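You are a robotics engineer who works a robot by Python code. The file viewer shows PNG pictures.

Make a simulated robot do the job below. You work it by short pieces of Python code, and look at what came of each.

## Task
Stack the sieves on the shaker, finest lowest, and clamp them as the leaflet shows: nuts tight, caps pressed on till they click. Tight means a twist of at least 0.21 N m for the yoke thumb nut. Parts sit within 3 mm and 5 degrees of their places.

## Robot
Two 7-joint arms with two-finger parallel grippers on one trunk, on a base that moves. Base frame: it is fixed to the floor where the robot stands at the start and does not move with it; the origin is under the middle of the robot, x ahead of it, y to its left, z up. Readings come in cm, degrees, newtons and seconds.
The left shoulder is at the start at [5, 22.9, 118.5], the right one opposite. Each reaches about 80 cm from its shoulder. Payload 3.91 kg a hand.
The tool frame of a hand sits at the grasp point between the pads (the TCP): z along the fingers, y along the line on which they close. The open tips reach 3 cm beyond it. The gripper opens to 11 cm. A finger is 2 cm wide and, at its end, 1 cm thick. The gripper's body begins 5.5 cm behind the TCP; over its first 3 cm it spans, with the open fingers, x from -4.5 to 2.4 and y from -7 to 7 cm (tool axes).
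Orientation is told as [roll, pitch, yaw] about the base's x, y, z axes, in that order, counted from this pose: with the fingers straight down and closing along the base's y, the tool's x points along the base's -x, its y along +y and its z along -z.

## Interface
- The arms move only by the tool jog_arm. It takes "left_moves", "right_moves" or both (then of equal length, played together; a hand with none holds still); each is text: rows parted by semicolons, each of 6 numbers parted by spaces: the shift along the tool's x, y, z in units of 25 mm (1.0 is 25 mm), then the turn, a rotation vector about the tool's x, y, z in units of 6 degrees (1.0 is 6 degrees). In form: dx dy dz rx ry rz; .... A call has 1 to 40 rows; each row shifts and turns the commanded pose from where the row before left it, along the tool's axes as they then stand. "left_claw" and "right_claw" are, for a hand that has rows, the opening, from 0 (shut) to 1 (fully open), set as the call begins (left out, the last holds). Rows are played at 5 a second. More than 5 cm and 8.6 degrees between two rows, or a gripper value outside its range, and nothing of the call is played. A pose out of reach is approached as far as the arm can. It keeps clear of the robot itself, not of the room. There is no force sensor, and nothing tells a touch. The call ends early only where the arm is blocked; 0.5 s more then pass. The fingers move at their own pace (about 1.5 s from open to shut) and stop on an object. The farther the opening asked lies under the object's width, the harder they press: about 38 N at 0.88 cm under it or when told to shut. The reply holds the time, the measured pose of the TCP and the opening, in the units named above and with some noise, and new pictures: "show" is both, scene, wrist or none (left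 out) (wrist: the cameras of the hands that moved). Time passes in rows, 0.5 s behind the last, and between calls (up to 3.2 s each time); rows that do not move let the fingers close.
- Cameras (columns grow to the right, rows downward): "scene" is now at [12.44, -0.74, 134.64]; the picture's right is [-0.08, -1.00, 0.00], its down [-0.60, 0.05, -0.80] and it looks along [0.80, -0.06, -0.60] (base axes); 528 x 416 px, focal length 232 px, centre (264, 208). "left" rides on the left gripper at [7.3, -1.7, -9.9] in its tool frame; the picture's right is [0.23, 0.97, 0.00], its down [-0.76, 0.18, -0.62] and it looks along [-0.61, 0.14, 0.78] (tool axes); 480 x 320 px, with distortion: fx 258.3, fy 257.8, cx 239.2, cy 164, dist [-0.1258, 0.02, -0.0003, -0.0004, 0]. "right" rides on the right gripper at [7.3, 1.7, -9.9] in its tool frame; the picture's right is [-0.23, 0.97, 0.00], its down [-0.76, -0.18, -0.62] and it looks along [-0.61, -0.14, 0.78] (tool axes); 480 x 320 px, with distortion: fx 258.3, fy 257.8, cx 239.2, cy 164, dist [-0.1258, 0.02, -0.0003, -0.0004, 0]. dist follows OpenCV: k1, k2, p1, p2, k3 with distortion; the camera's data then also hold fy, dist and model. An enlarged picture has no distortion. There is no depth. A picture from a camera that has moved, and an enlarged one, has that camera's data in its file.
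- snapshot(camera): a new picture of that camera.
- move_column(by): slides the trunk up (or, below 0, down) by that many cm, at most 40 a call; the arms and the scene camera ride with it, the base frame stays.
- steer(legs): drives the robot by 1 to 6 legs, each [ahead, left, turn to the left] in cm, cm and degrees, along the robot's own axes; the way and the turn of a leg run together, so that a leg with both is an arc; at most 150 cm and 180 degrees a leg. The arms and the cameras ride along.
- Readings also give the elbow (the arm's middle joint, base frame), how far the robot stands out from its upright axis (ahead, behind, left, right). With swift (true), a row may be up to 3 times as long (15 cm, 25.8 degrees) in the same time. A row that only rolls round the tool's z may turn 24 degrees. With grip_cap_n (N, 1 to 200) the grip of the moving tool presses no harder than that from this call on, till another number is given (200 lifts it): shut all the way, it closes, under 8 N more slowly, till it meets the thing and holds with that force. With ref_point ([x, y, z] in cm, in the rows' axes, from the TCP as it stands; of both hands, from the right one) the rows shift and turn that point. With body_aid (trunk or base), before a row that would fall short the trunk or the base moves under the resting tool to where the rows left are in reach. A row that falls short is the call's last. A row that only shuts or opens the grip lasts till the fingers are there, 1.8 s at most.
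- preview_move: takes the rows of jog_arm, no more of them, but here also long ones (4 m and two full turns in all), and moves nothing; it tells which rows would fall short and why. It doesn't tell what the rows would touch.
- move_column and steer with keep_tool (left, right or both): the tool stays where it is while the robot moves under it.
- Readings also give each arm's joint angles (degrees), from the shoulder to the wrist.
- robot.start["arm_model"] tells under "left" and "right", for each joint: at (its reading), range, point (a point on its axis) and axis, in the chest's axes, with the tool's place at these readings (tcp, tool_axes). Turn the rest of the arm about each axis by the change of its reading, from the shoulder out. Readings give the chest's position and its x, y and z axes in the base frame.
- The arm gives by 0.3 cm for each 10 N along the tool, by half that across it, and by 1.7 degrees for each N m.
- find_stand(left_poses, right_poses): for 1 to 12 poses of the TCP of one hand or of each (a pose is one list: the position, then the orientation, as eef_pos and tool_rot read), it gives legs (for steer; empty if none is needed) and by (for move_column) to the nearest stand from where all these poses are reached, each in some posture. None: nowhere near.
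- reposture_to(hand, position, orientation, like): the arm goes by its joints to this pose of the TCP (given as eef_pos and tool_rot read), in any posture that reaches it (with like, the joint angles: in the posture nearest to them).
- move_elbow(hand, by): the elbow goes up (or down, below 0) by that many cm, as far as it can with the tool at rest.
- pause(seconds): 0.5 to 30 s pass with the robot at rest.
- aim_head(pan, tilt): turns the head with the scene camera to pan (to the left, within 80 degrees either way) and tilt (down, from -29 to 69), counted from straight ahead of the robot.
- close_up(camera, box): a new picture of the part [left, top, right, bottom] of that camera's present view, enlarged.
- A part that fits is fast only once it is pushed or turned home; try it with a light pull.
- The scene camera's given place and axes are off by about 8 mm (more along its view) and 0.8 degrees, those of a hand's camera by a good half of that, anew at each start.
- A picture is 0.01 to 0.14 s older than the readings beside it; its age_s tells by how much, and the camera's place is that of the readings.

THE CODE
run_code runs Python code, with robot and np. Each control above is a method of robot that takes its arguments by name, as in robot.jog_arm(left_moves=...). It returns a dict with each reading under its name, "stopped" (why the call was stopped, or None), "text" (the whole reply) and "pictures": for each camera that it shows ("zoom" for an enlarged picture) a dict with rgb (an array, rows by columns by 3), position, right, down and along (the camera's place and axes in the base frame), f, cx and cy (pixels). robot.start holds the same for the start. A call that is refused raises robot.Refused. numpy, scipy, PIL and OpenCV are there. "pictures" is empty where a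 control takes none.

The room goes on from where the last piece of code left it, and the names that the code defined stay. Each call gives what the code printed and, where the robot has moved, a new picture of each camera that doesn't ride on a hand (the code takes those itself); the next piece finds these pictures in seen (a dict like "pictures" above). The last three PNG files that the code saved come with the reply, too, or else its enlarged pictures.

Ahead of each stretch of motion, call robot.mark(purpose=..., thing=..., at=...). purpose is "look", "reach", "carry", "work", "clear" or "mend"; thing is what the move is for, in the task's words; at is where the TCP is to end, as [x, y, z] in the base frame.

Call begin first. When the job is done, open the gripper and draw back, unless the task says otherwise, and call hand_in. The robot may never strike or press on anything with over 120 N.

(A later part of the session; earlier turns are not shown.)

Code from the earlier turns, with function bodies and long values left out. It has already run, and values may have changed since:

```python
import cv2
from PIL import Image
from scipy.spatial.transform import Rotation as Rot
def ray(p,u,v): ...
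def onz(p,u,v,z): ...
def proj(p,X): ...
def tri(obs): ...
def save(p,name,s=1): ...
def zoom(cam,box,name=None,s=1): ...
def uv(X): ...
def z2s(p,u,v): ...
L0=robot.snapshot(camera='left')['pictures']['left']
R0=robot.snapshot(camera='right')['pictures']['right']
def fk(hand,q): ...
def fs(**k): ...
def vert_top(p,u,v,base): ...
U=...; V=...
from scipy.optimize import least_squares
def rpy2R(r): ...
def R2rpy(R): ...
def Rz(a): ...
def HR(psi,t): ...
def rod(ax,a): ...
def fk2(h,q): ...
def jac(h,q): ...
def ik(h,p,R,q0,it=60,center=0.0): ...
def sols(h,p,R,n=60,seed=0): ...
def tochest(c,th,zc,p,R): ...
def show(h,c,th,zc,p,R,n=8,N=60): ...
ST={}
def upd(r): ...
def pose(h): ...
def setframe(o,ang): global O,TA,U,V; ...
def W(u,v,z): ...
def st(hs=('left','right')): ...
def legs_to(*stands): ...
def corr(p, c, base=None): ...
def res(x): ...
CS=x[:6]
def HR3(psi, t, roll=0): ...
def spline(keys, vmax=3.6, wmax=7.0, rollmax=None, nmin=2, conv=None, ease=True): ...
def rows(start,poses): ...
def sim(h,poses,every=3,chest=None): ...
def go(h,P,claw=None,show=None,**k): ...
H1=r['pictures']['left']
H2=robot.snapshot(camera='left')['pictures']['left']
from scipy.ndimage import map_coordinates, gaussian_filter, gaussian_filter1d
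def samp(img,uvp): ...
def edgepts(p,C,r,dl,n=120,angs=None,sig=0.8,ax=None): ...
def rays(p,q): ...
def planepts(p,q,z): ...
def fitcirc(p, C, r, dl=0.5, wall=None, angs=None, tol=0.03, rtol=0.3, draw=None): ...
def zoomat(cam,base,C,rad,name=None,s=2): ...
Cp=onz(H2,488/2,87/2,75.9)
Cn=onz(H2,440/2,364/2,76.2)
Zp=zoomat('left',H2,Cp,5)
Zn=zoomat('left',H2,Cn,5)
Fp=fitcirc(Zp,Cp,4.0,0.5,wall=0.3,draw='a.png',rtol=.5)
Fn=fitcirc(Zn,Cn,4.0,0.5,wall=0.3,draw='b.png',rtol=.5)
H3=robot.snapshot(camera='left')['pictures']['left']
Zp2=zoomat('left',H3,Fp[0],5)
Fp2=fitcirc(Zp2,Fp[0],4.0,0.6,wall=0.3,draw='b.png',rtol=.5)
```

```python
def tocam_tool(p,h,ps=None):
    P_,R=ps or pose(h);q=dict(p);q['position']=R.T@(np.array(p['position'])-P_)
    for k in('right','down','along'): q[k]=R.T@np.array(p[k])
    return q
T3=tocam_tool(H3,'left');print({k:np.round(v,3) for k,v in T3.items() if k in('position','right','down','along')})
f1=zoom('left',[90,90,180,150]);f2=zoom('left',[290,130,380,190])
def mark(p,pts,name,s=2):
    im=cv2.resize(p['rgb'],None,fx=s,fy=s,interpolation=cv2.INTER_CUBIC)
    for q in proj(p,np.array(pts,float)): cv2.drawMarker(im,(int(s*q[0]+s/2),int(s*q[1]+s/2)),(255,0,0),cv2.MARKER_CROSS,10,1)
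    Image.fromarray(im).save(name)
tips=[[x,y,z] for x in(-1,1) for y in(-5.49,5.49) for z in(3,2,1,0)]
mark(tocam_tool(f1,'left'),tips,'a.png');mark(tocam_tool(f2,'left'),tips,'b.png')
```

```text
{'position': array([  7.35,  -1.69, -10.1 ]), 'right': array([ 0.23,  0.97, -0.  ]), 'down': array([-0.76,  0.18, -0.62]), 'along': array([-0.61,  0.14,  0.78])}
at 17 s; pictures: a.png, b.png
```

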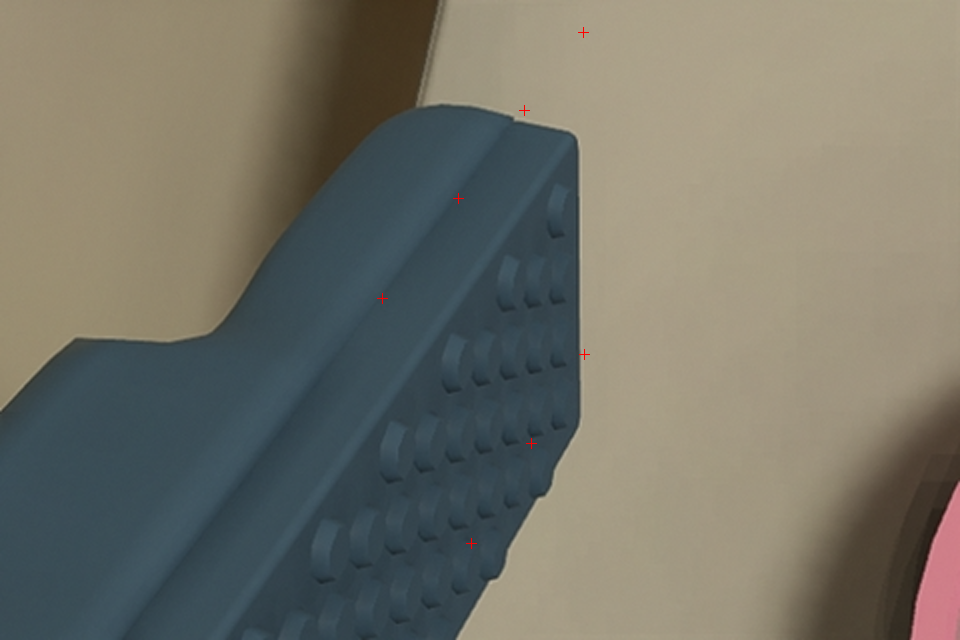

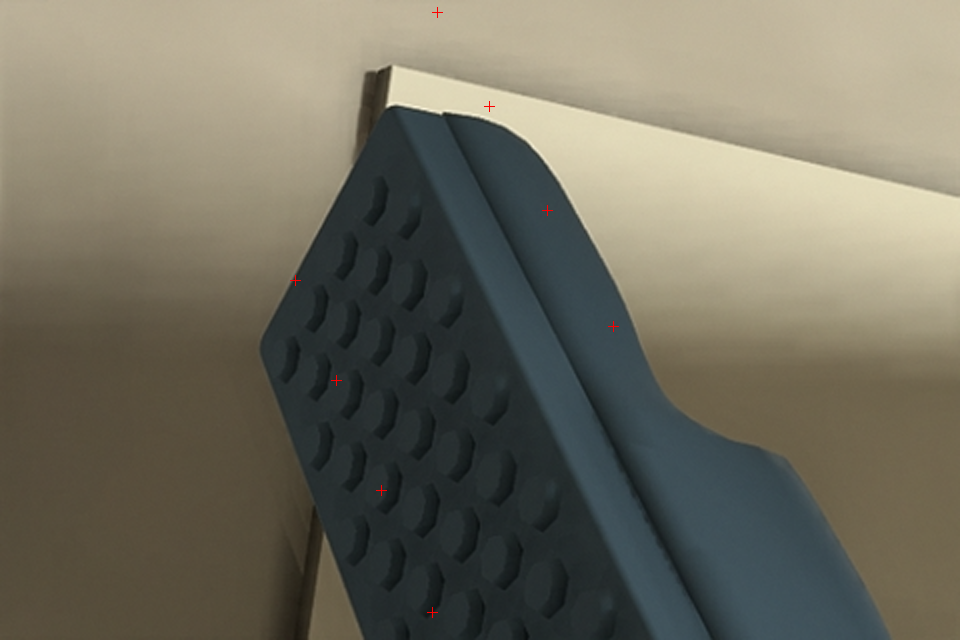

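```python
r=robot.snapshot(camera='left');print(r.keys())
def nominal(h):
    s=1 if h=='left' else -1
    return np.array([7.3,-1.7*s,-9.9])
acc=[]
for i in range(6):
    rr=robot.snapshot(camera='left');p=rr['pictures']['left'];t=tocam_tool(p,'left',(np.array(rr['left_eef_pos']),rpy2R(rr['left_tool_rot'])) if 'left_eef_pos' in rr else None)
    acc.append(np.r_[t['position'],t['right'],t['down'],t['along']]);print(p['position'],np.round(acc[-1],4).tolist())
```

```text
dict_keys(['stopped', 'text', 'taken', 'pictures'])
[129.87   0.02  97.46] [7.3532, -1.688, -10.1042, 0.2257, 0.9742, -0.0014, -0.7629, 0.1759, -0.6221, -0.6058, 0.1414, 0.7828]
[129.87   0.02  97.46] [7.3532, -1.688, -10.1042, 0.2257, 0.9742, -0.0014, -0.7629, 0.1759, -0.6221, -0.6058, 0.1414, 0.7828]
[129.87   0.02  97.46] [7.3532, -1.688, -10.1042, 0.2257, 0.9742, -0.0014, -0.7629, 0.1759, -0.6221, -0.6058, 0.1414, 0.7828]
[129.87   0.02  97.46] [7.3532, -1.688, -10.1042, 0.2257, 0.9742, -0.0014, -0.7629, 0.1759, -0.6221, -0.6058, 0.1414, 0.7828]
[129.87   0.02  97.46] [7.3532, -1.688, -10.1042, 0.2257, 0.9742, -0.0014, -0.7629, 0.1759, -0.6221, -0.6058, 0.1414, 0.7828]
[129.87   0.02  97.46] [7.3532, -1.688, -10.1042, 0.2257, 0.9742, -0.0014, -0.7629, 0.1759, -0.6221, -0.6058, 0.1414, 0.7828]
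at 17 s; pictures: none, as the robot has not moved
```

```python
def mount(h):
    s=1 if h=='left' else -1;a=np.radians(13*s);b=np.radians(38.45)
    rad=np.array([np.cos(a),-np.sin(a),0]);right=np.array([np.sin(a),np.cos(a),0]);along=-rad*np.sin(b)+np.array([0,0,np.cos(b)])
    return 7.5*rad+[0,0,-9.9],np.stack([right,np.cross(along,right),along],1)
def campose(p,h):
    t,B=mount(h);Bw=np.stack([p[k] for k in('right','down','along')],1).astype(float);R=Rot.from_matrix(Bw@B.T).as_matrix()
    return np.array(p['position'])-R@t,R
def intool(p,h):
    t,B=mount(h);q=dict(p);q['position']=t;q['right'],q['down'],q['along']=B.T;return q
for p in(L0,H1,H2,H3): P_,R=campose(p,'left');print(P_,uv(P_),R2rpy(R))
print(campose(R0,'right')[0],R2rpy(campose(R0,'right')[1]))
def resm(x,obs,h,w):
    out=list(x[:3]/.3)+list(x[3:6]/.26)+[(x[6]-.92)/.1,x[7]/.05]
    for p,X,u_,v_ in obs:
        X=np.array([X[0]*x[6],X[1]*(w/2+x[7]),X[2]]);q=proj(corr(intool(p,h),x[:6]),X);out+=list((q-[u_,v_])/2.5)
    return np.array(out)
ob=[(f1,(1,-1,3),578/2,130/2),(f1,(-1,-1,3),580/2,427/2),(f2,(1,1,3),391/2,101/2),(f2,(-1,1,3),258/2,347/2)]
s=least_squares(resm,np.r_[np.zeros(6),.92,0],args=(ob,'left',10.98));print(s.x,s.cost,s.fun)
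CC={'scene':CS,'left':s.x[:6],'right':np.zeros(6)}
print('cam in tool',corr(intool(f1,'left'),CC['left'])['position'])
def scaled(p,F,cam,r=4.0):
    # refit with mount correction, height from the known radius
    pc=corr(p,CC[cam]);X=planepts(pc,F[2]['px'],F[0][2])[:,:2];inn=F[2]['inner']
    f=least_squares(lambda x:np.linalg.norm(X-x[:2],axis=1)-x[2]*np.where(inn,1-0.3/r,1),np.r_[F[0][:2],F[1]],loss='soft_l1',f_scale=.02).x
    o=pc['position'];return o+(np.r_[f[:2],F[0][2]]-o)*r/f[2]
print(uv(scaled(Zp,Fp,'left')),uv(scaled(Zp2,Fp2,'left')),uv(scaled(Zn,Fn,'left')))
```

```text
[57.67  9.43 93.5 ] [-8.33 63.96 93.5 ] [ 0.02 -0.08  0.22]
[89.75  5.41 85.34] [23.96 65.65 85.34] [  0.28  44.91 170.16]
[120.7   -0.14  85.17] [55.41 65.64 85.17] [  0.44  44.83 170.5 ]
[131.38  -2.    85.3 ] [66.25 65.69 85.3 ] [  0.33  44.99 170.56]
[ 37.29 -18.35  99.56] [-0.06 -0.14 -0.15]
[ 0.17 -0.33 -0.41  0.08  0.06 -0.13  0.96 -0.03] 2.2272511312049805 [ 0.55 -1.09 -1.35  0.31  0.25 -0.5   0.36 -0.6  -0.01  0.18 -0.19  0.01 -0.03 -0.28  0.31 -0.05]
cam in tool [  7.84  -1.64 -10.01]
[67.91 65.5  76.38] [67.96 65.73 76.32] [54.88 65.45 76.32]
at 17 s; pictures: none, as the robot has not moved
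```

```python
def cur(h):
    p,R=pose(h);z=R[:,2];x=R[:,0]
    t=np.degrees(np.arccos(-z[2]));psi=np.degrees(np.arctan2(z[1],z[0]))-TA if t>5 else np.degrees(np.arctan2(x[1],x[0]))-TA
    Q=HR3(psi,t).T@R;return list(uv(p))+[psi,t,np.degrees(np.arctan2(Q[1,0],Q[0,0]))]
def ringkey(Cuv,psi,dz=0,back=0):
    return [Cuv[0]-(1.41+back)*np.cos(np.radians(psi)),Cuv[1]-(1.41+back)*np.sin(np.radians(psi)),Cuv[2]+1.13+dz,psi,45,0]
PINK=[67.95,65.68,76.35]
P=spline([cur('left'),ringkey(PINK,0.4)],vmax=2.2);sim('left',P,1)
pv=robot.preview_move(left_moves=rows(pose('left'),P))['text'];print(pv)
if pv.startswith('every'):
    r=go('left',P,claw=0.92,show='wrist');H4=r['pictures']['left'];save(H4,'a.png',2)
    Z=zoomat('left',H4,W(*PINK),5);F=fitcirc(corr(Z,CC['left']),W(*PINK),4.0,0.6,wall=0.3,draw='b.png',rtol=.5);C_=scaled(Z,F,'left');print(uv(C_),F[2]['n'])
    P_,R=campose(H4,'left');print('tcp',uv(P_),'ring in tool',R.T@(C_-P_))
```

```text
0 [66.4 65.7 84.6] [  58.   60.  -32.   37.   52.  -49. -172.] e0.02 elb [23. 67. 97.]
1 [66.4 65.7 83.2] [  58.   59.  -35.   35.   54.  -47. -172.] e0.01 elb [23. 67. 97.]
2 [66.5 65.7 81.3] [  58.   59.  -42.   33.   59.  -43. -172.] e0.02 elb [23. 66. 97.]
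3 [66.5 65.7 79.4] [  62.   59.  -56.   30.   69.  -38. -172.] e0.02 elb [23. 66. 97.]
4 [66.5 65.7 78. ] [  70.   59.  -83.   27.   89.  -31. -172.] e0.08 elb [24. 65. 99.]
5 [66.5 65.7 77.5] [  69.   59.  -84.   26.   90.  -30. -172.] e0.17 elb [24. 65. 98.]
every row is in reach
err [-0.18 -0.13  0.03] 0.2 deg
left uvz [66.36 65.54 77.51] psi 0.4 tilt 45.1 w 10.1 q [68.5, 58.9, -82.2, 26.2, 89.9, -30.5, -173.0] elb [23. 65. 98.]
base [-22.7   39.74 104.59] th -37.8 t 18.6
[67.83 65.58 76.19] 148
tcp [66.36 65.45 77.58] ring in tool [ 0.05 -0.12  2.02]
at 19 s; pictures: scene, a.png, b.png
```

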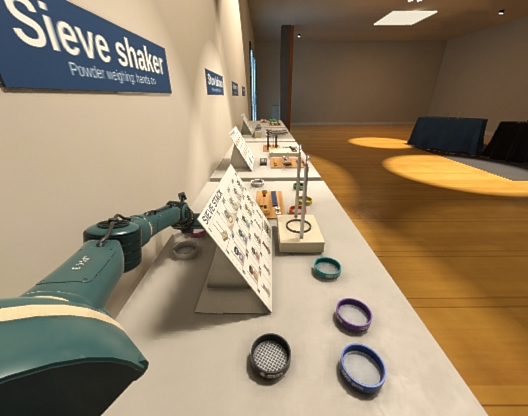

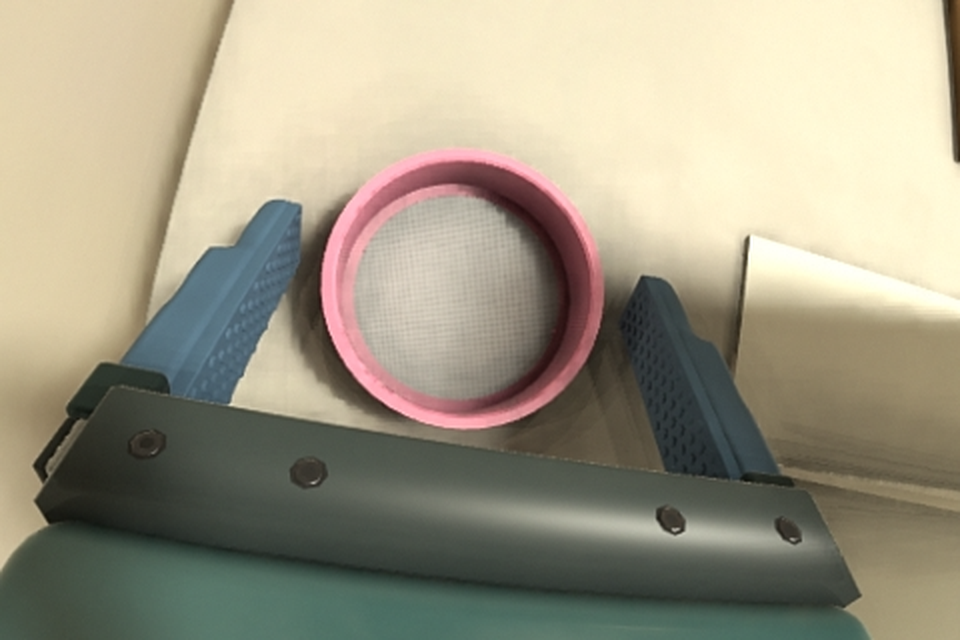

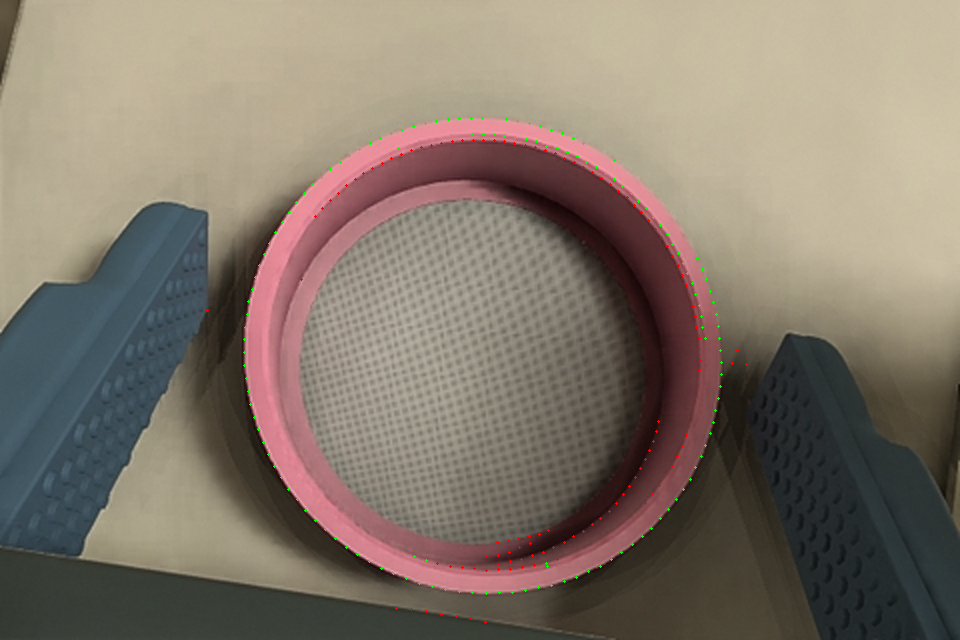

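```python
def grip(h,claw,cap=None,n=1,show=None):
    a={h+'_moves':'; '.join(['0 0 0 0 0 0']*n),h+'_claw':claw}
    if cap: a['grip_cap_n']=cap
    if show: a['show']=show
    r=upd(robot.jog_arm(**a));print('width',ST[h+'_width'],'t',ST['clock']);return r
def ring_in_tool(h,guess=(0.05,0,2.0),draw=None,tilt=45):
    # rim centre of a held ring in the tool frame (camera only, no pose noise)
    base=robot.snapshot(camera=h)['pictures'][h];R=HR3(0,tilt)
    def lev(p):
        q=corr(intool(p,h),CC[h]);q['position']=R@q['position']
        for k in('right','down','along'): q[k]=R@q[k]
        return q
    C=R@np.array(guess);Z=lev(zoomat(h,lev(base),C,4.8));F=fitcirc(Z,C,4.0,0.6,wall=0.3,draw=draw,rtol=.5)
    o=Z['position'];C=o+(F[0]-o)*4.0/F[1];print('held: ahead/left/up',np.array([C@U,C@V,C[2]]),'n',F[2]['n'],'rms %.3f'%F[2]['rms']);return np.array([C@U,C@V,C[2]])
grip('left',0,cap=20)
robot.mark(purpose='carry',thing='pink 63 um sieve, out from behind the leaflet to a place within reach of the shaker stand',at=list(W(10,48,77.5)))
k=cur('left');k2=list(k);k2[2]+=6;k2[0]-=0.3
r=go('left',spline([k,k2],vmax=2.2),show='wrist');save(r['pictures']['left'],'a.png',2)
hp=ring_in_tool('left',draw='b.png')
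g=zoom('scene',[160,175,240,265],'c.png',2)
```

```text
width 7.87 t 20.0
err [-0.03  0.04  0.09] 0.1 deg
left uvz [66.19 65.54 83.62] psi 0.4 tilt 45.1 w 4.94 q [76.0, 65.9, -83.3, 38.0, 80.4, -37.6, -164.5] elb [ 23.  68. 101.]
base [-22.71  39.74 104.59] th -37.8 t 22.0
held: ahead/left/up [ 2.03 -0.35 -3.28] n 73 rms 0.031
at 23 s; pictures: scene, a.png, b.png, c.png
```

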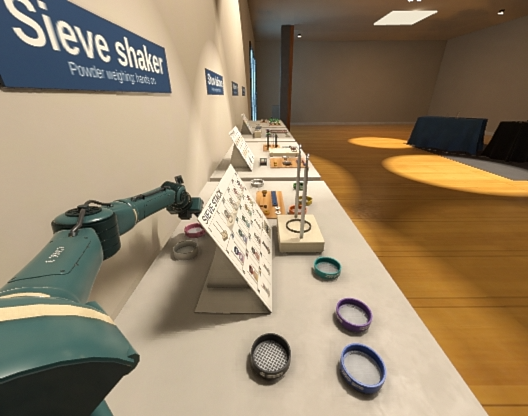

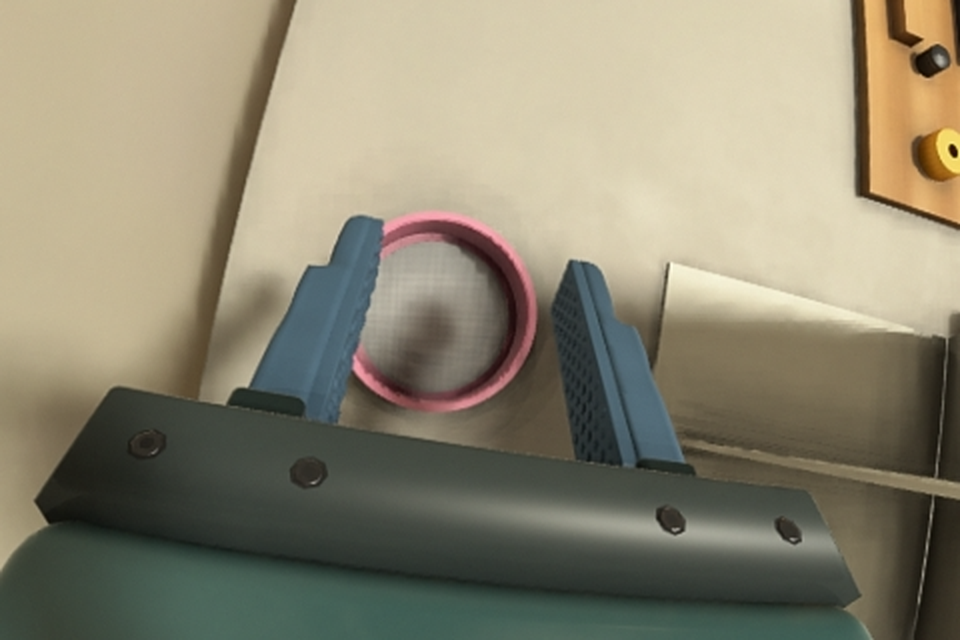

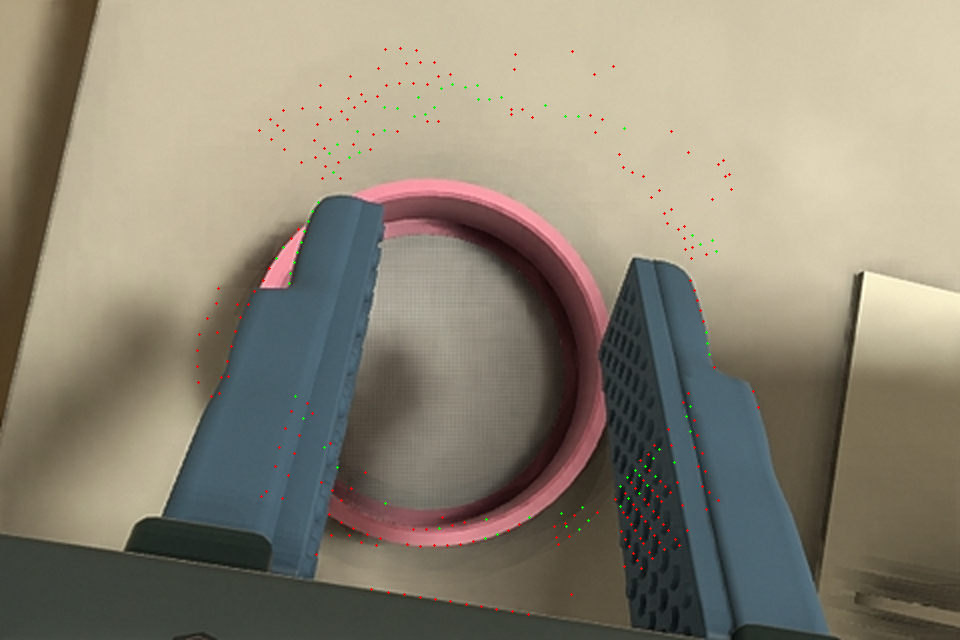

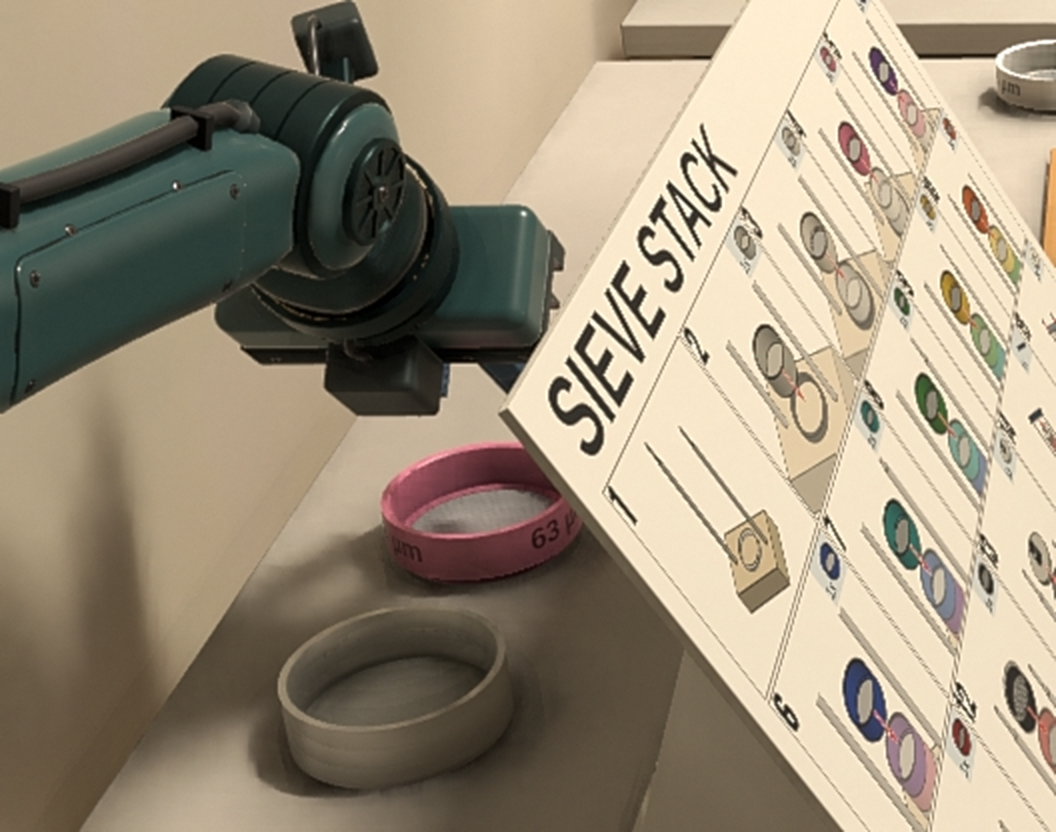

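```python
H5=robot.snapshot(camera='left')['pictures']['left'];save(H5,'a.png',2)
Z5=zoomat('left',H5,W(*PINK),5);F5=fitcirc(corr(Z5,CC['left']),W(67.85,65.6,76.2),4.0,0.6,wall=0.3,draw='b.png',rtol=.3);print(uv(scaled(Z5,F5,'left')),F5[2]['n'])
for nm,Z_,F_ in (('z2',Zp2,Fp2),('z4',Z,F),('z5',Z5,F5)):
    print(nm,uv(np.array(Z_['position'])),[ (r_,uv(scaled(Z_,F_,'left',r_))) for r_ in(3.9,4.0,4.1)])
g=zoom('scene',[300,290,400,400],'c.png',2);S5=g
```

```text
[67.62 66.01 76.25] 122
z2 [64.41 67.41 97.46] [(3.9, array([67.88, 65.77, 76.87])), (4.0, array([67.96, 65.73, 76.32])), (4.1, array([68.04, 65.69, 75.78]))]
z4 [64.51 67.18 89.74] [(3.9, array([67.76, 65.62, 76.55])), (4.0, array([67.83, 65.58, 76.19])), (4.1, array([67.9 , 65.54, 75.84]))]
z5 [64.27 67.29 95.86] [(3.9, array([67.54, 66.04, 76.77])), (4.0, array([67.62, 66.01, 76.25])), (4.1, array([67.7 , 65.98, 75.74]))]
at 24 s; pictures: a.png, b.png, c.png
```

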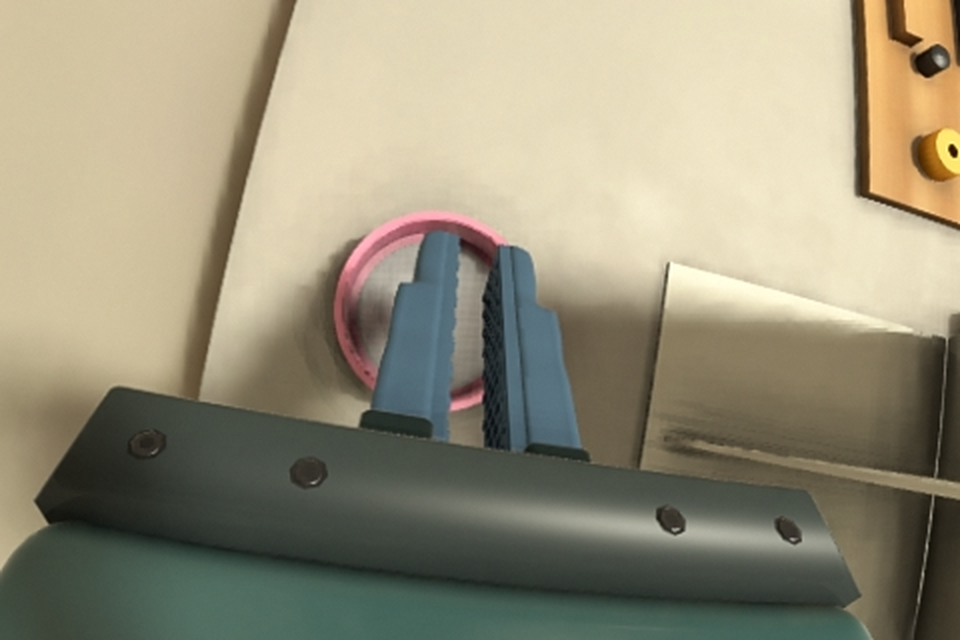

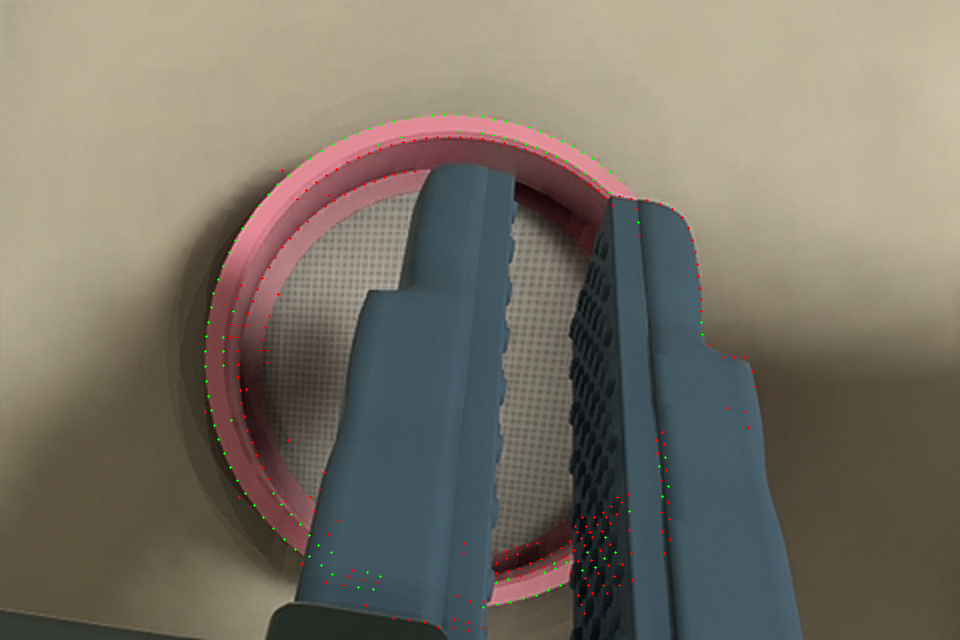

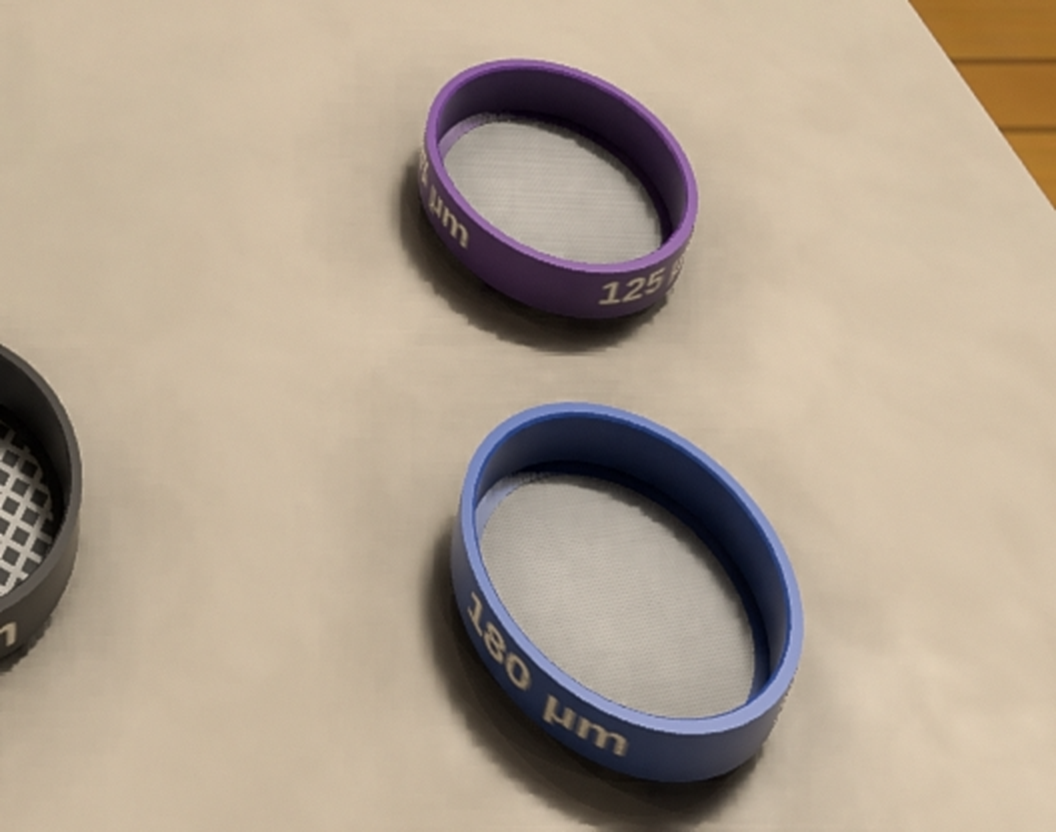

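```python
r=upd(robot.pause(seconds=0.5));st(('left',))
f3=zoom('left',[190,100,280,160],'a.png',2)
f4=zoom('left',[160,100,340,220],'b.png',2)
```

```text
left uvz [66.19 65.54 83.62] psi 0.2 tilt 45.1 w 0.0 q [76.0, 65.9, -83.3, 38.0, 80.4, -37.6, -164.5] elb [ 23.  68. 101.]
base [-22.71  39.74 104.59] th -37.8 t 24.3
at 24 s; pictures: scene, a.png, b.png
```

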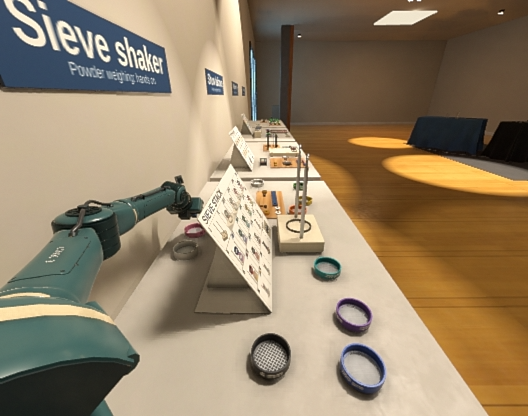

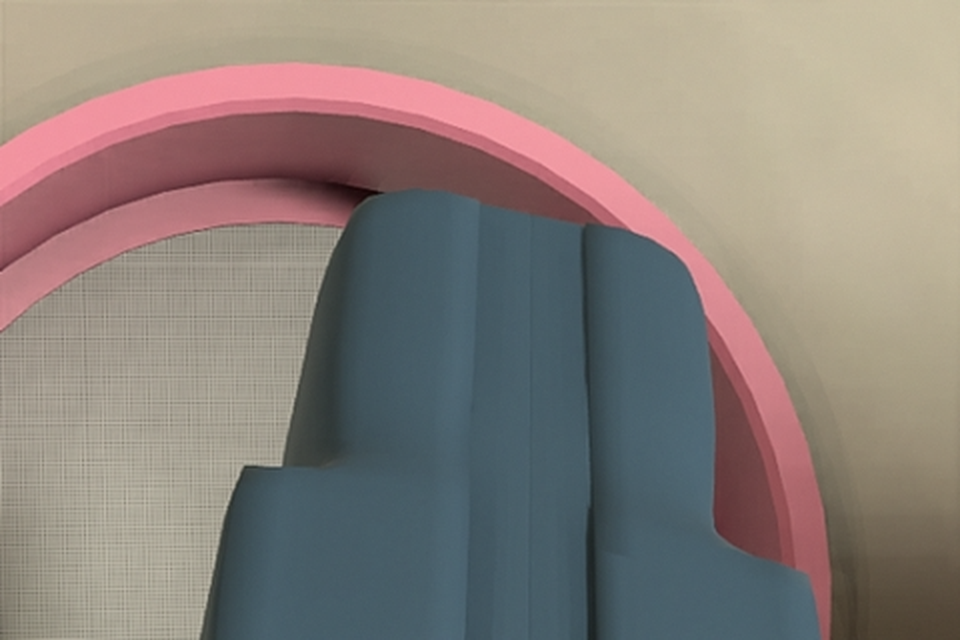

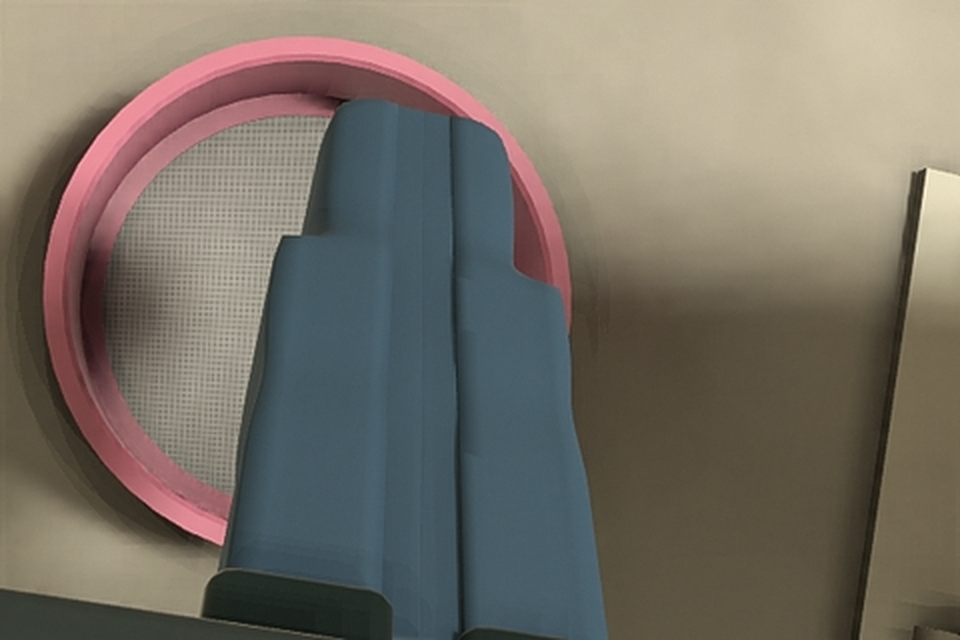

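```python
def shifted(p,h,dy):
    q=intool(p,h);q['position']=q['position']+[0,dy,0];return q
print(tri([(shifted(f1,'left',5.49),514/2-.25,120/2-.25),(shifted(f3,'left',0),479/2-.25,201/2-.25)]))
print(tri([(shifted(f2,'left',-5.49),444/2-.25,113/2-.25),(shifted(f3,'left',0),584/2-.25,225/2-.25)]))
print(tri([(shifted(f1,'left',5.49),578/2,130/2),(shifted(f2,'left',-5.49),391/2,101/2),(shifted(f3,'left',0),530/2,213/2)]))
print(tri([(shifted(f1,'left',5.49),580/2,427/2),(shifted(f2,'left',-5.49),258/2,347/2)]))
# step on the finger back
print(tri([(shifted(f1,'left',5.49),76/2,339/2),(shifted(f3,'left',0),244/2,466/2)]))
# ring in the nominal tool frame at the failed grasp
Zt=intool(Z,'left');P_,R=campose(Z,'left');Cn_=scaled(Z,F,'left');cc=corr(Z,CC['left']);B=np.stack([cc[k] for k in('right','down','along')],1);t,Bm=mount('left')
print('ring, nominal tool',t+Bm@(B.T@(Cn_-cc['position'])))
```

```text
(array([ 0.43, -0.35,  3.06]), [0.003063450861803243, 0.0030634508618032435])
(array([0.41, 0.23, 3.04]), [0.0058336819153631024, 0.005833681915363085])
(array([ 0.36, -0.05,  3.17]), [0.024110734081089213, 0.017322181003684226, 0.008406367964568357])
(array([-1.57, -0.05,  3.19]), [0.016364568553118294, 0.016364568553117072])
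(array([ 0.41, -1.38,  0.22]), [0.007922838190488382, 0.007922838190488455])
ring, nominal tool [-0.5  -0.17  2.12]
at 24 s; pictures: none, as the robot has not moved
```

```python
ob+=[(f3,(1,0,3),530/2,213/2)]
s=least_squares(resm,np.r_[np.zeros(6),.92,0],args=(ob,'left',10.98));print(s.x,s.cost)
PINK=list(uv(scaled(Z5,F5,'left')));print(PINK)
robot.mark(purpose='mend',thing='pink 63 um sieve: grip it deeper',at=list(W(66.2,66,76.9)))
k=cur('left');kk=ringkey([67.62,66.0,76.25],0.3,dz=-0.45)
P=spline([k,kk],vmax=1.6);P=[pose('left')]*3+P
sim('left',P,2)
pv=robot.preview_move(left_moves=rows(pose('left'),P))['text'];print(pv)
```

```text
[ 0.17 -0.33 -0.41  0.08  0.05 -0.13  0.95 -0.03] 2.313238968393586
[np.float64(67.61987867031976), np.float64(66.00782236451072), np.float64(76.25457493098179)]
0 [66.2 65.5 83.6] [  76.   66.  -83.   38.   81.  -38. -165.] e0.00 elb [ 23.  68. 101.]
2 [66.2 65.5 83.6] [  76.   66.  -83.   38.   81.  -38. -165.] e0.00 elb [ 23.  68. 101.]
4 [66.2 65.6 82.2] [  74.   65.  -83.   36.   82.  -36. -166.] e0.00 elb [ 23.  68. 101.]
6 [66.2 65.8 79.6] [  71.   62.  -82.   32.   85.  -33. -169.] e0.00 elb [23. 67. 99.]
8 [66.2 66.  77.3] [  68.   60.  -84.   28.   90.  -30. -172.] e0.11 elb [24. 66. 98.]
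9 [66.2 66.  76.9] [  68.   60.  -83.   27.   90.  -29. -172.] e0.15 elb [24. 66. 98.]
every row is in reach
at 24 s; pictures: scene
```

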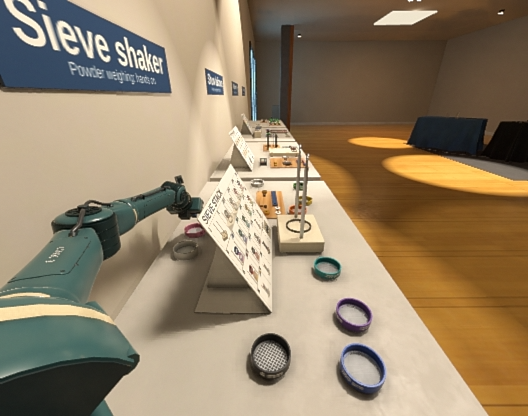

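```python
P=[pose('left')]*2+P
r=go('left',P,claw=0.9,grip_cap_n=200,show='wrist');H6=r['pictures']['left'];save(H6,'a.png',2)
hp=ring_in_tool('left',guess=(-0.4,0,1.6),draw='b.png')
```

```text
err [-0.22 -0.06 -0.12] 0.3 deg
left uvz [65.99 65.93 76.81] psi 0.7 tilt 44.9 w 9.84 q [66.4, 59.7, -79.6, 27.5, 87.4, -30.1, -171.9] elb [24. 66. 98.]
base [-22.71  39.74 104.59] th -37.8 t 28.4
held: ahead/left/up [ 1.55  0.02 -0.66] n 88 rms 0.009
at 28 s; pictures: scene, a.png, b.png
```

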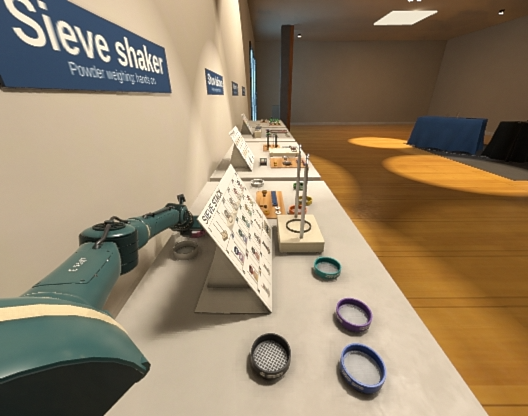

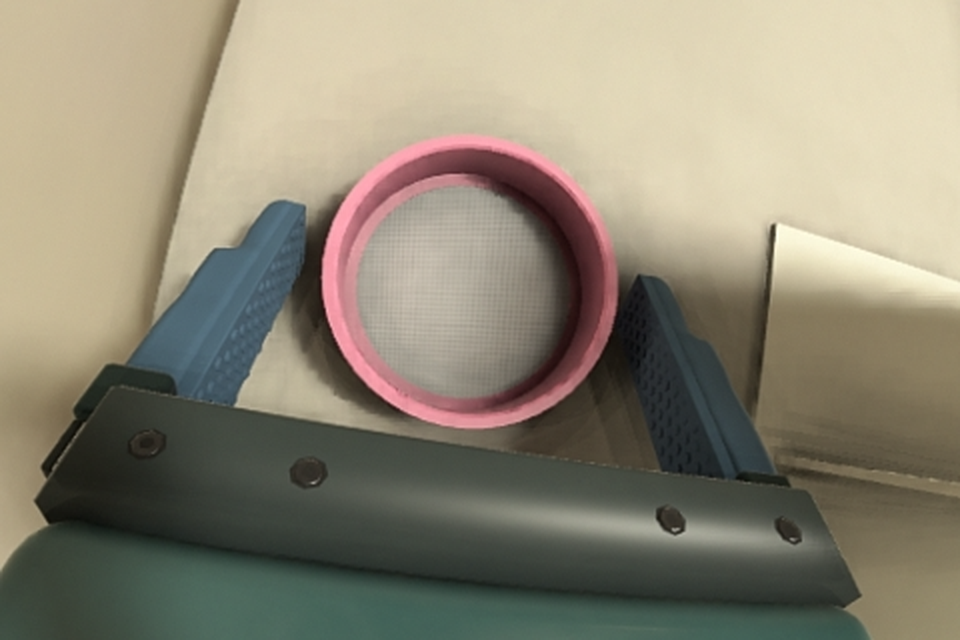

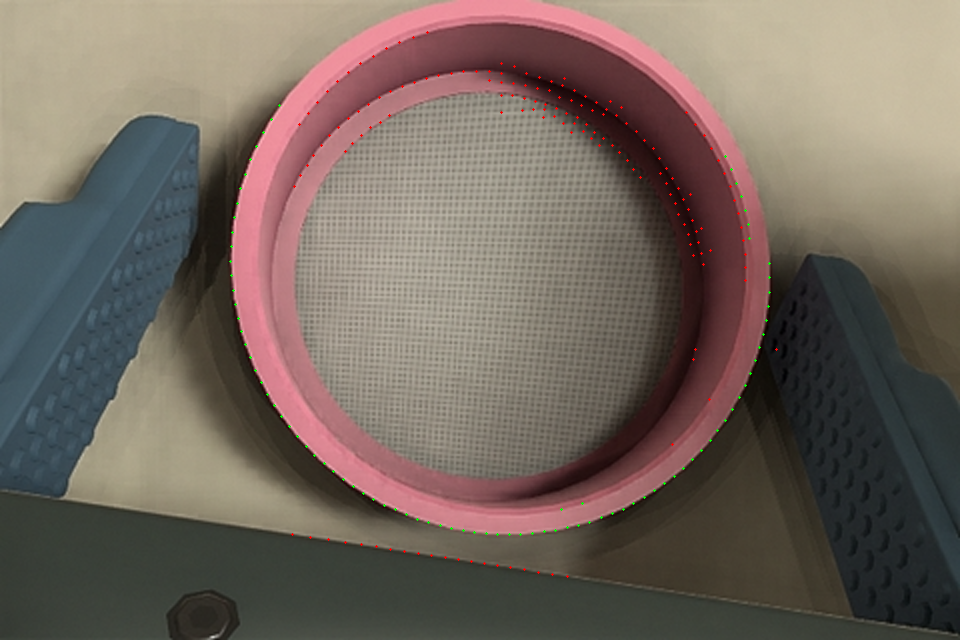

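```python
grip('left',0.62)
hp=ring_in_tool('left',guess=(0.6,0,1.55),draw='a.png')
k=cur('left');k2=list(k);k2[2]+=1.5
r=go('left',spline([k,k2],vmax=0.8),show='wrist');save(r['pictures']['left'],'b.png',2)
hp=ring_in_tool('left',guess=(0.6,0,1.55),draw='c.png')
```

```text
width 7.77 t 29.1
held: ahead/left/up [ 1.51 -0.02 -0.65] n 151 rms 0.015
err [ 0.16  0.1  -0.07] 0.0 deg
left uvz [66.16 66.02 78.25] psi 0.7 tilt 44.9 w 7.77 q [68.1, 61.2, -80.0, 29.9, 85.5, -31.7, -170.1] elb [23. 67. 99.]
base [-22.71  39.74 104.59] th -37.8 t 30.2
held: ahead/left/up [ 1.51 -0.02 -0.65] n 152 rms 0.017
at 30 s; pictures: scene, a.png, b.png, c.png
```

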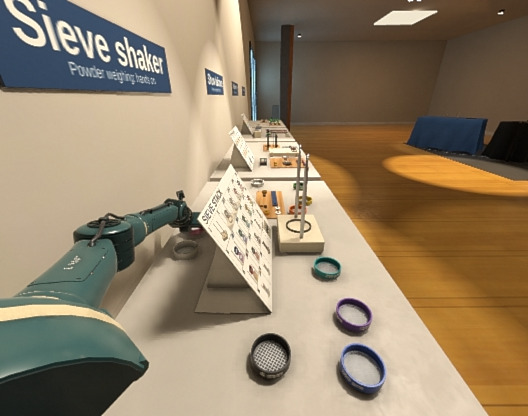

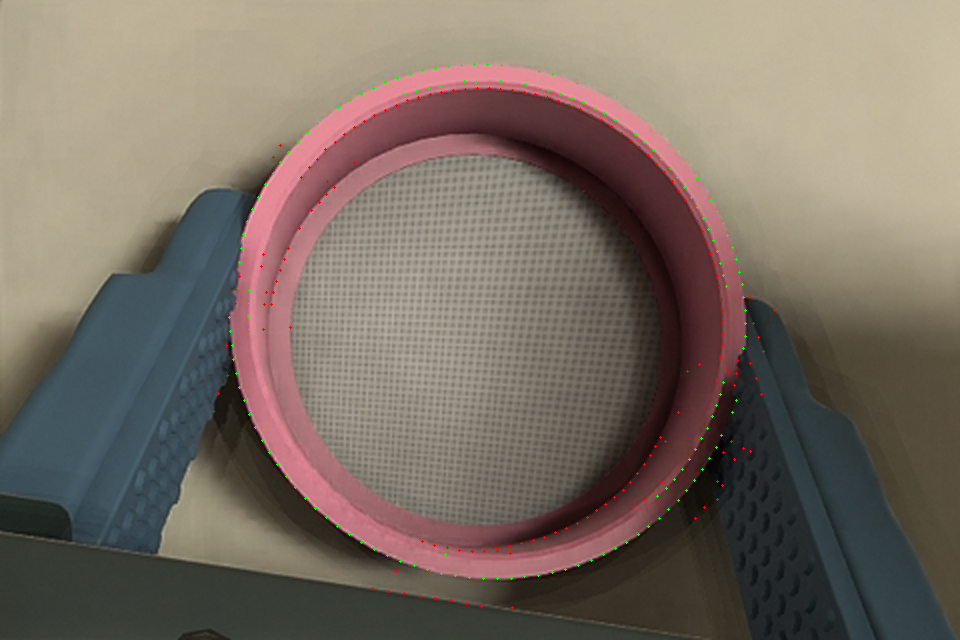

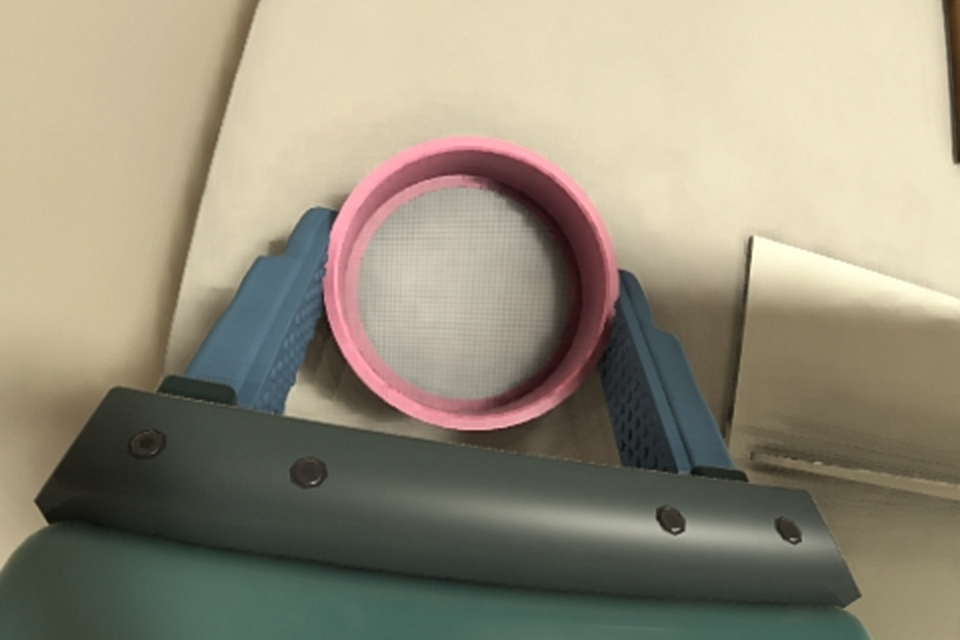

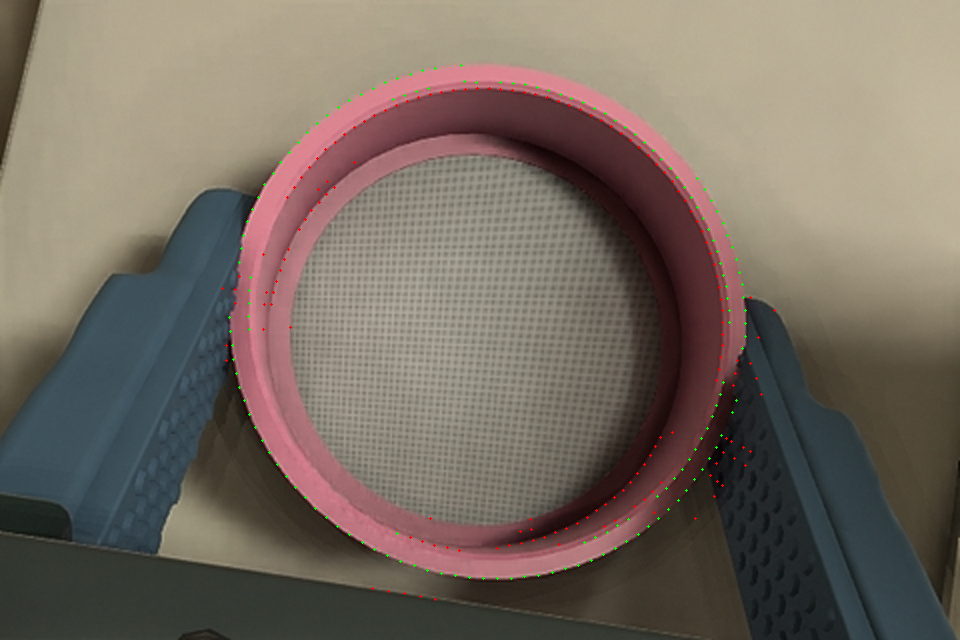

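```python
robot.mark(purpose='carry',thing='pink 63 um sieve, out from behind the leaflet to a place within reach of the shaker',at=list(W(6.6,29,77)))
k=cur('left');k2=list(k);k2[2]+=4.2;k2[1]=65.7
r=go('left',spline([k,k2],vmax=2.0))
assert 7.5<ST['left_width']<8
r=upd(robot.steer(legs=legs_to((-66,40.0,-37.8))));st(('left',))
hp=ring_in_tool('left',guess=(0.6,0,1.55),draw='c.png')
k=cur('left')
P=spline([k,[k[0]-2.5,52,82.8,0,45,0],[11,36,82,0,45,0],[6.8,29.2,79,0,45,0],[6.6,29,77.0,0,45,0]]);sim('left',P,2)
```

```text
err [-0.06  0.09  0.21] 0.6 deg
left uvz [66.1  65.79 82.66] psi 0.1 tilt 44.9 w 7.77 q [73.2, 65.3, -80.2, 36.8, 80.2, -36.9, -166.4] elb [ 23.  68. 101.]
base [-22.71  39.74 104.59] th -37.8 t 31.4
left uvz [23.33 65.63 82.75] psi 0.0 tilt 45.0 w 7.77 q [73.2, 65.3, -80.2, 36.7, 80.2, -36.8, -166.3] elb [-20.  68. 101.]
base [-65.67  39.96 104.6 ] th -37.6 t 34.5
held: ahead/left/up [ 1.51 -0.02 -0.65] n 166 rms 0.015
0 [23.3 64.6 82.8] [  74.   65.  -81.   38.   78.  -37. -164.] e0.01 elb [-20.  68. 101.]
2 [22.5 58.9 82.8] [  76.   64.  -84.   47.   68.  -40. -148.] e0.00 elb [-19.  67. 101.]
4 [20.9 52.4 82.8] [  78.   62.  -86.   55.   58.  -45. -133.] e0.00 elb [-19.  66. 101.]
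6 [18.2 46.4 82.7] [  78.   59.  -88.   64.   50.  -51. -121.] e0.00 elb [-18.  65. 101.]
8 [14.4 40.9 82.4] [  78.   57.  -88.   73.   44.  -58. -110.] e0.00 elb [-18.  64. 101.]
10 [10.7 35.4 81.9] [  78.   52.  -89.   78.   40.  -65. -102.] e0.00 elb [-18.  61. 100.]
12 [ 7.4 30.  80. ] [ 77.  45. -90.  78.  37. -70. -95.] e0.00 elb [-17.  57.  99.]
14 [ 6.6 29.  77. ] [ 74.  42. -91.  76.  35. -68. -92.] e0.01 elb [-17.  56.  98.]
at 34 s; pictures: scene, c.png
```

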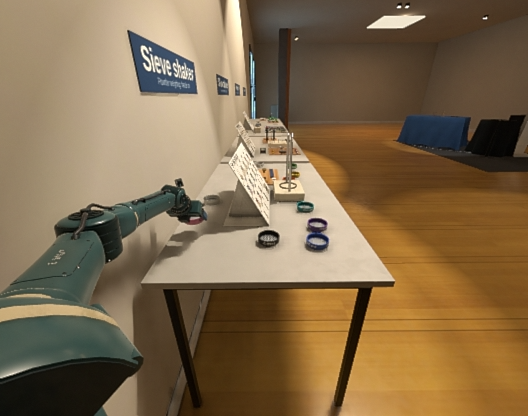

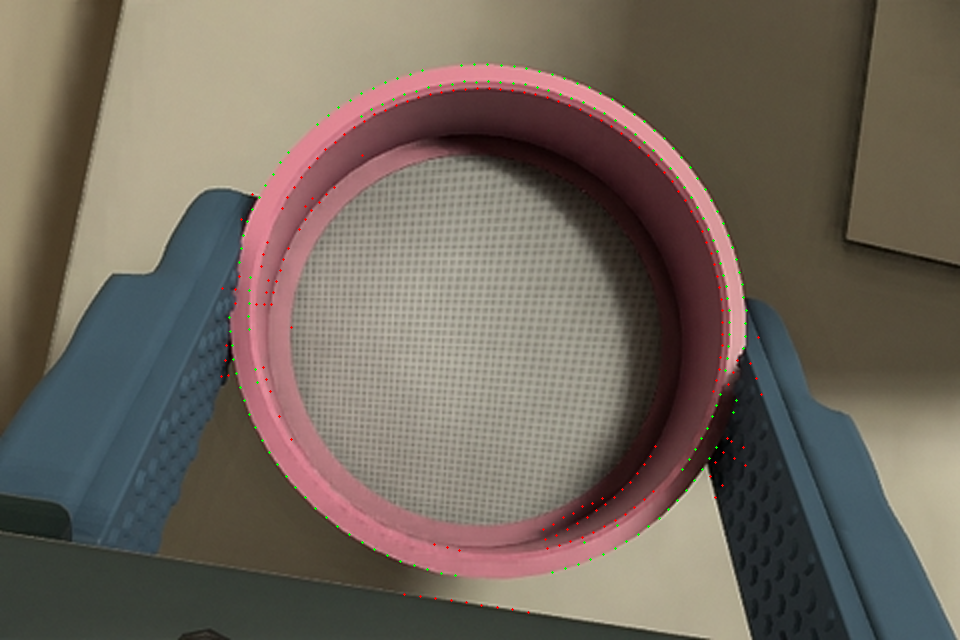

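```python
k=cur('left')
P=spline([k,[k[0]-2.5,52,82.8,0,45,0],[11,36,82,0,45,0],[6.8,29.2,79,0,45,0],[6.6,29,77.05,0.3,45,0]])
P+= [(W(6.6,29,76.85),HR3(0.3,45))]
r=go('left',P)
robot.mark(purpose='clear',thing='pink 63 um sieve',at=list(W(6.6,29,82)))
grip('left',0.9)
hp=ring_in_tool('left',guess=(0.6,0,1.55),draw='c.png')
PINK=np.array(cur('left')[:3])+hp;print(PINK)
robot.mark(purpose='reach',thing='pan behind the leaflet',at=list(W(53.4,65.5,77)))
k=cur('left')
P=spline([k,[k[0],k[1]+0.2,81,0,45,0],[11,36,83.5,0,45,0],[20.5,52,83.5,0,45,0],[23.3,65.4,83,0,45,0]]);sim('left',P,4)
r=go('left',P)
```

```text
err [0.16 0.04 0.  ] 0.2 deg
left uvz [ 6.76 29.04 76.85] psi 0.3 tilt 45.2 w 7.77 q [72.9, 41.9, -89.2, 75.5, 33.3, -68.4, -92.4] elb [-17.  56.  98.]
base [-65.78  39.92 104.8 ] th -37.6 t 37.9
width 9.83 t 38.7
held: ahead/left/up [ 1.59 -0.01 -0.59] n 166 rms 0.010
[ 8.24 29.05 76.27]
0 [ 6.6 29.1 77.9] [ 74.  43. -89.  77.  34. -69. -93.] e0.01 elb [-18.  56.  98.]
4 [11.6 37.  83.5] [  78.   54.  -86.   78.   41.  -65. -106.] e0.00 elb [-18.  62. 101.]
8 [19.1 48.6 83.5] [  78.   61.  -85.   62.   52.  -50. -126.] e0.00 elb [-19.  65. 101.]
12 [22.9 61.8 83.2] [  75.   65.  -82.   43.   73.  -39. -155.] e0.01 elb [-20.  68. 101.]
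14 [23.3 65.4 83. ] [  73.   65.  -80.   36.   80.  -37. -166.] e0.00 elb [-20.  68. 101.]
err [ 0.2  -0.1  -0.32] 0.3 deg
left uvz [23.5  65.3  82.68] psi -0.4 tilt 44.9 w 9.83 q [72.4, 64.6, -77.1, 36.3, 78.5, -38.0, -166.4] elb [-20.  68. 100.]
base [-65.58  40.01 104.54] th -37.6 t 42.2
at 42 s; pictures: scene, c.png
```

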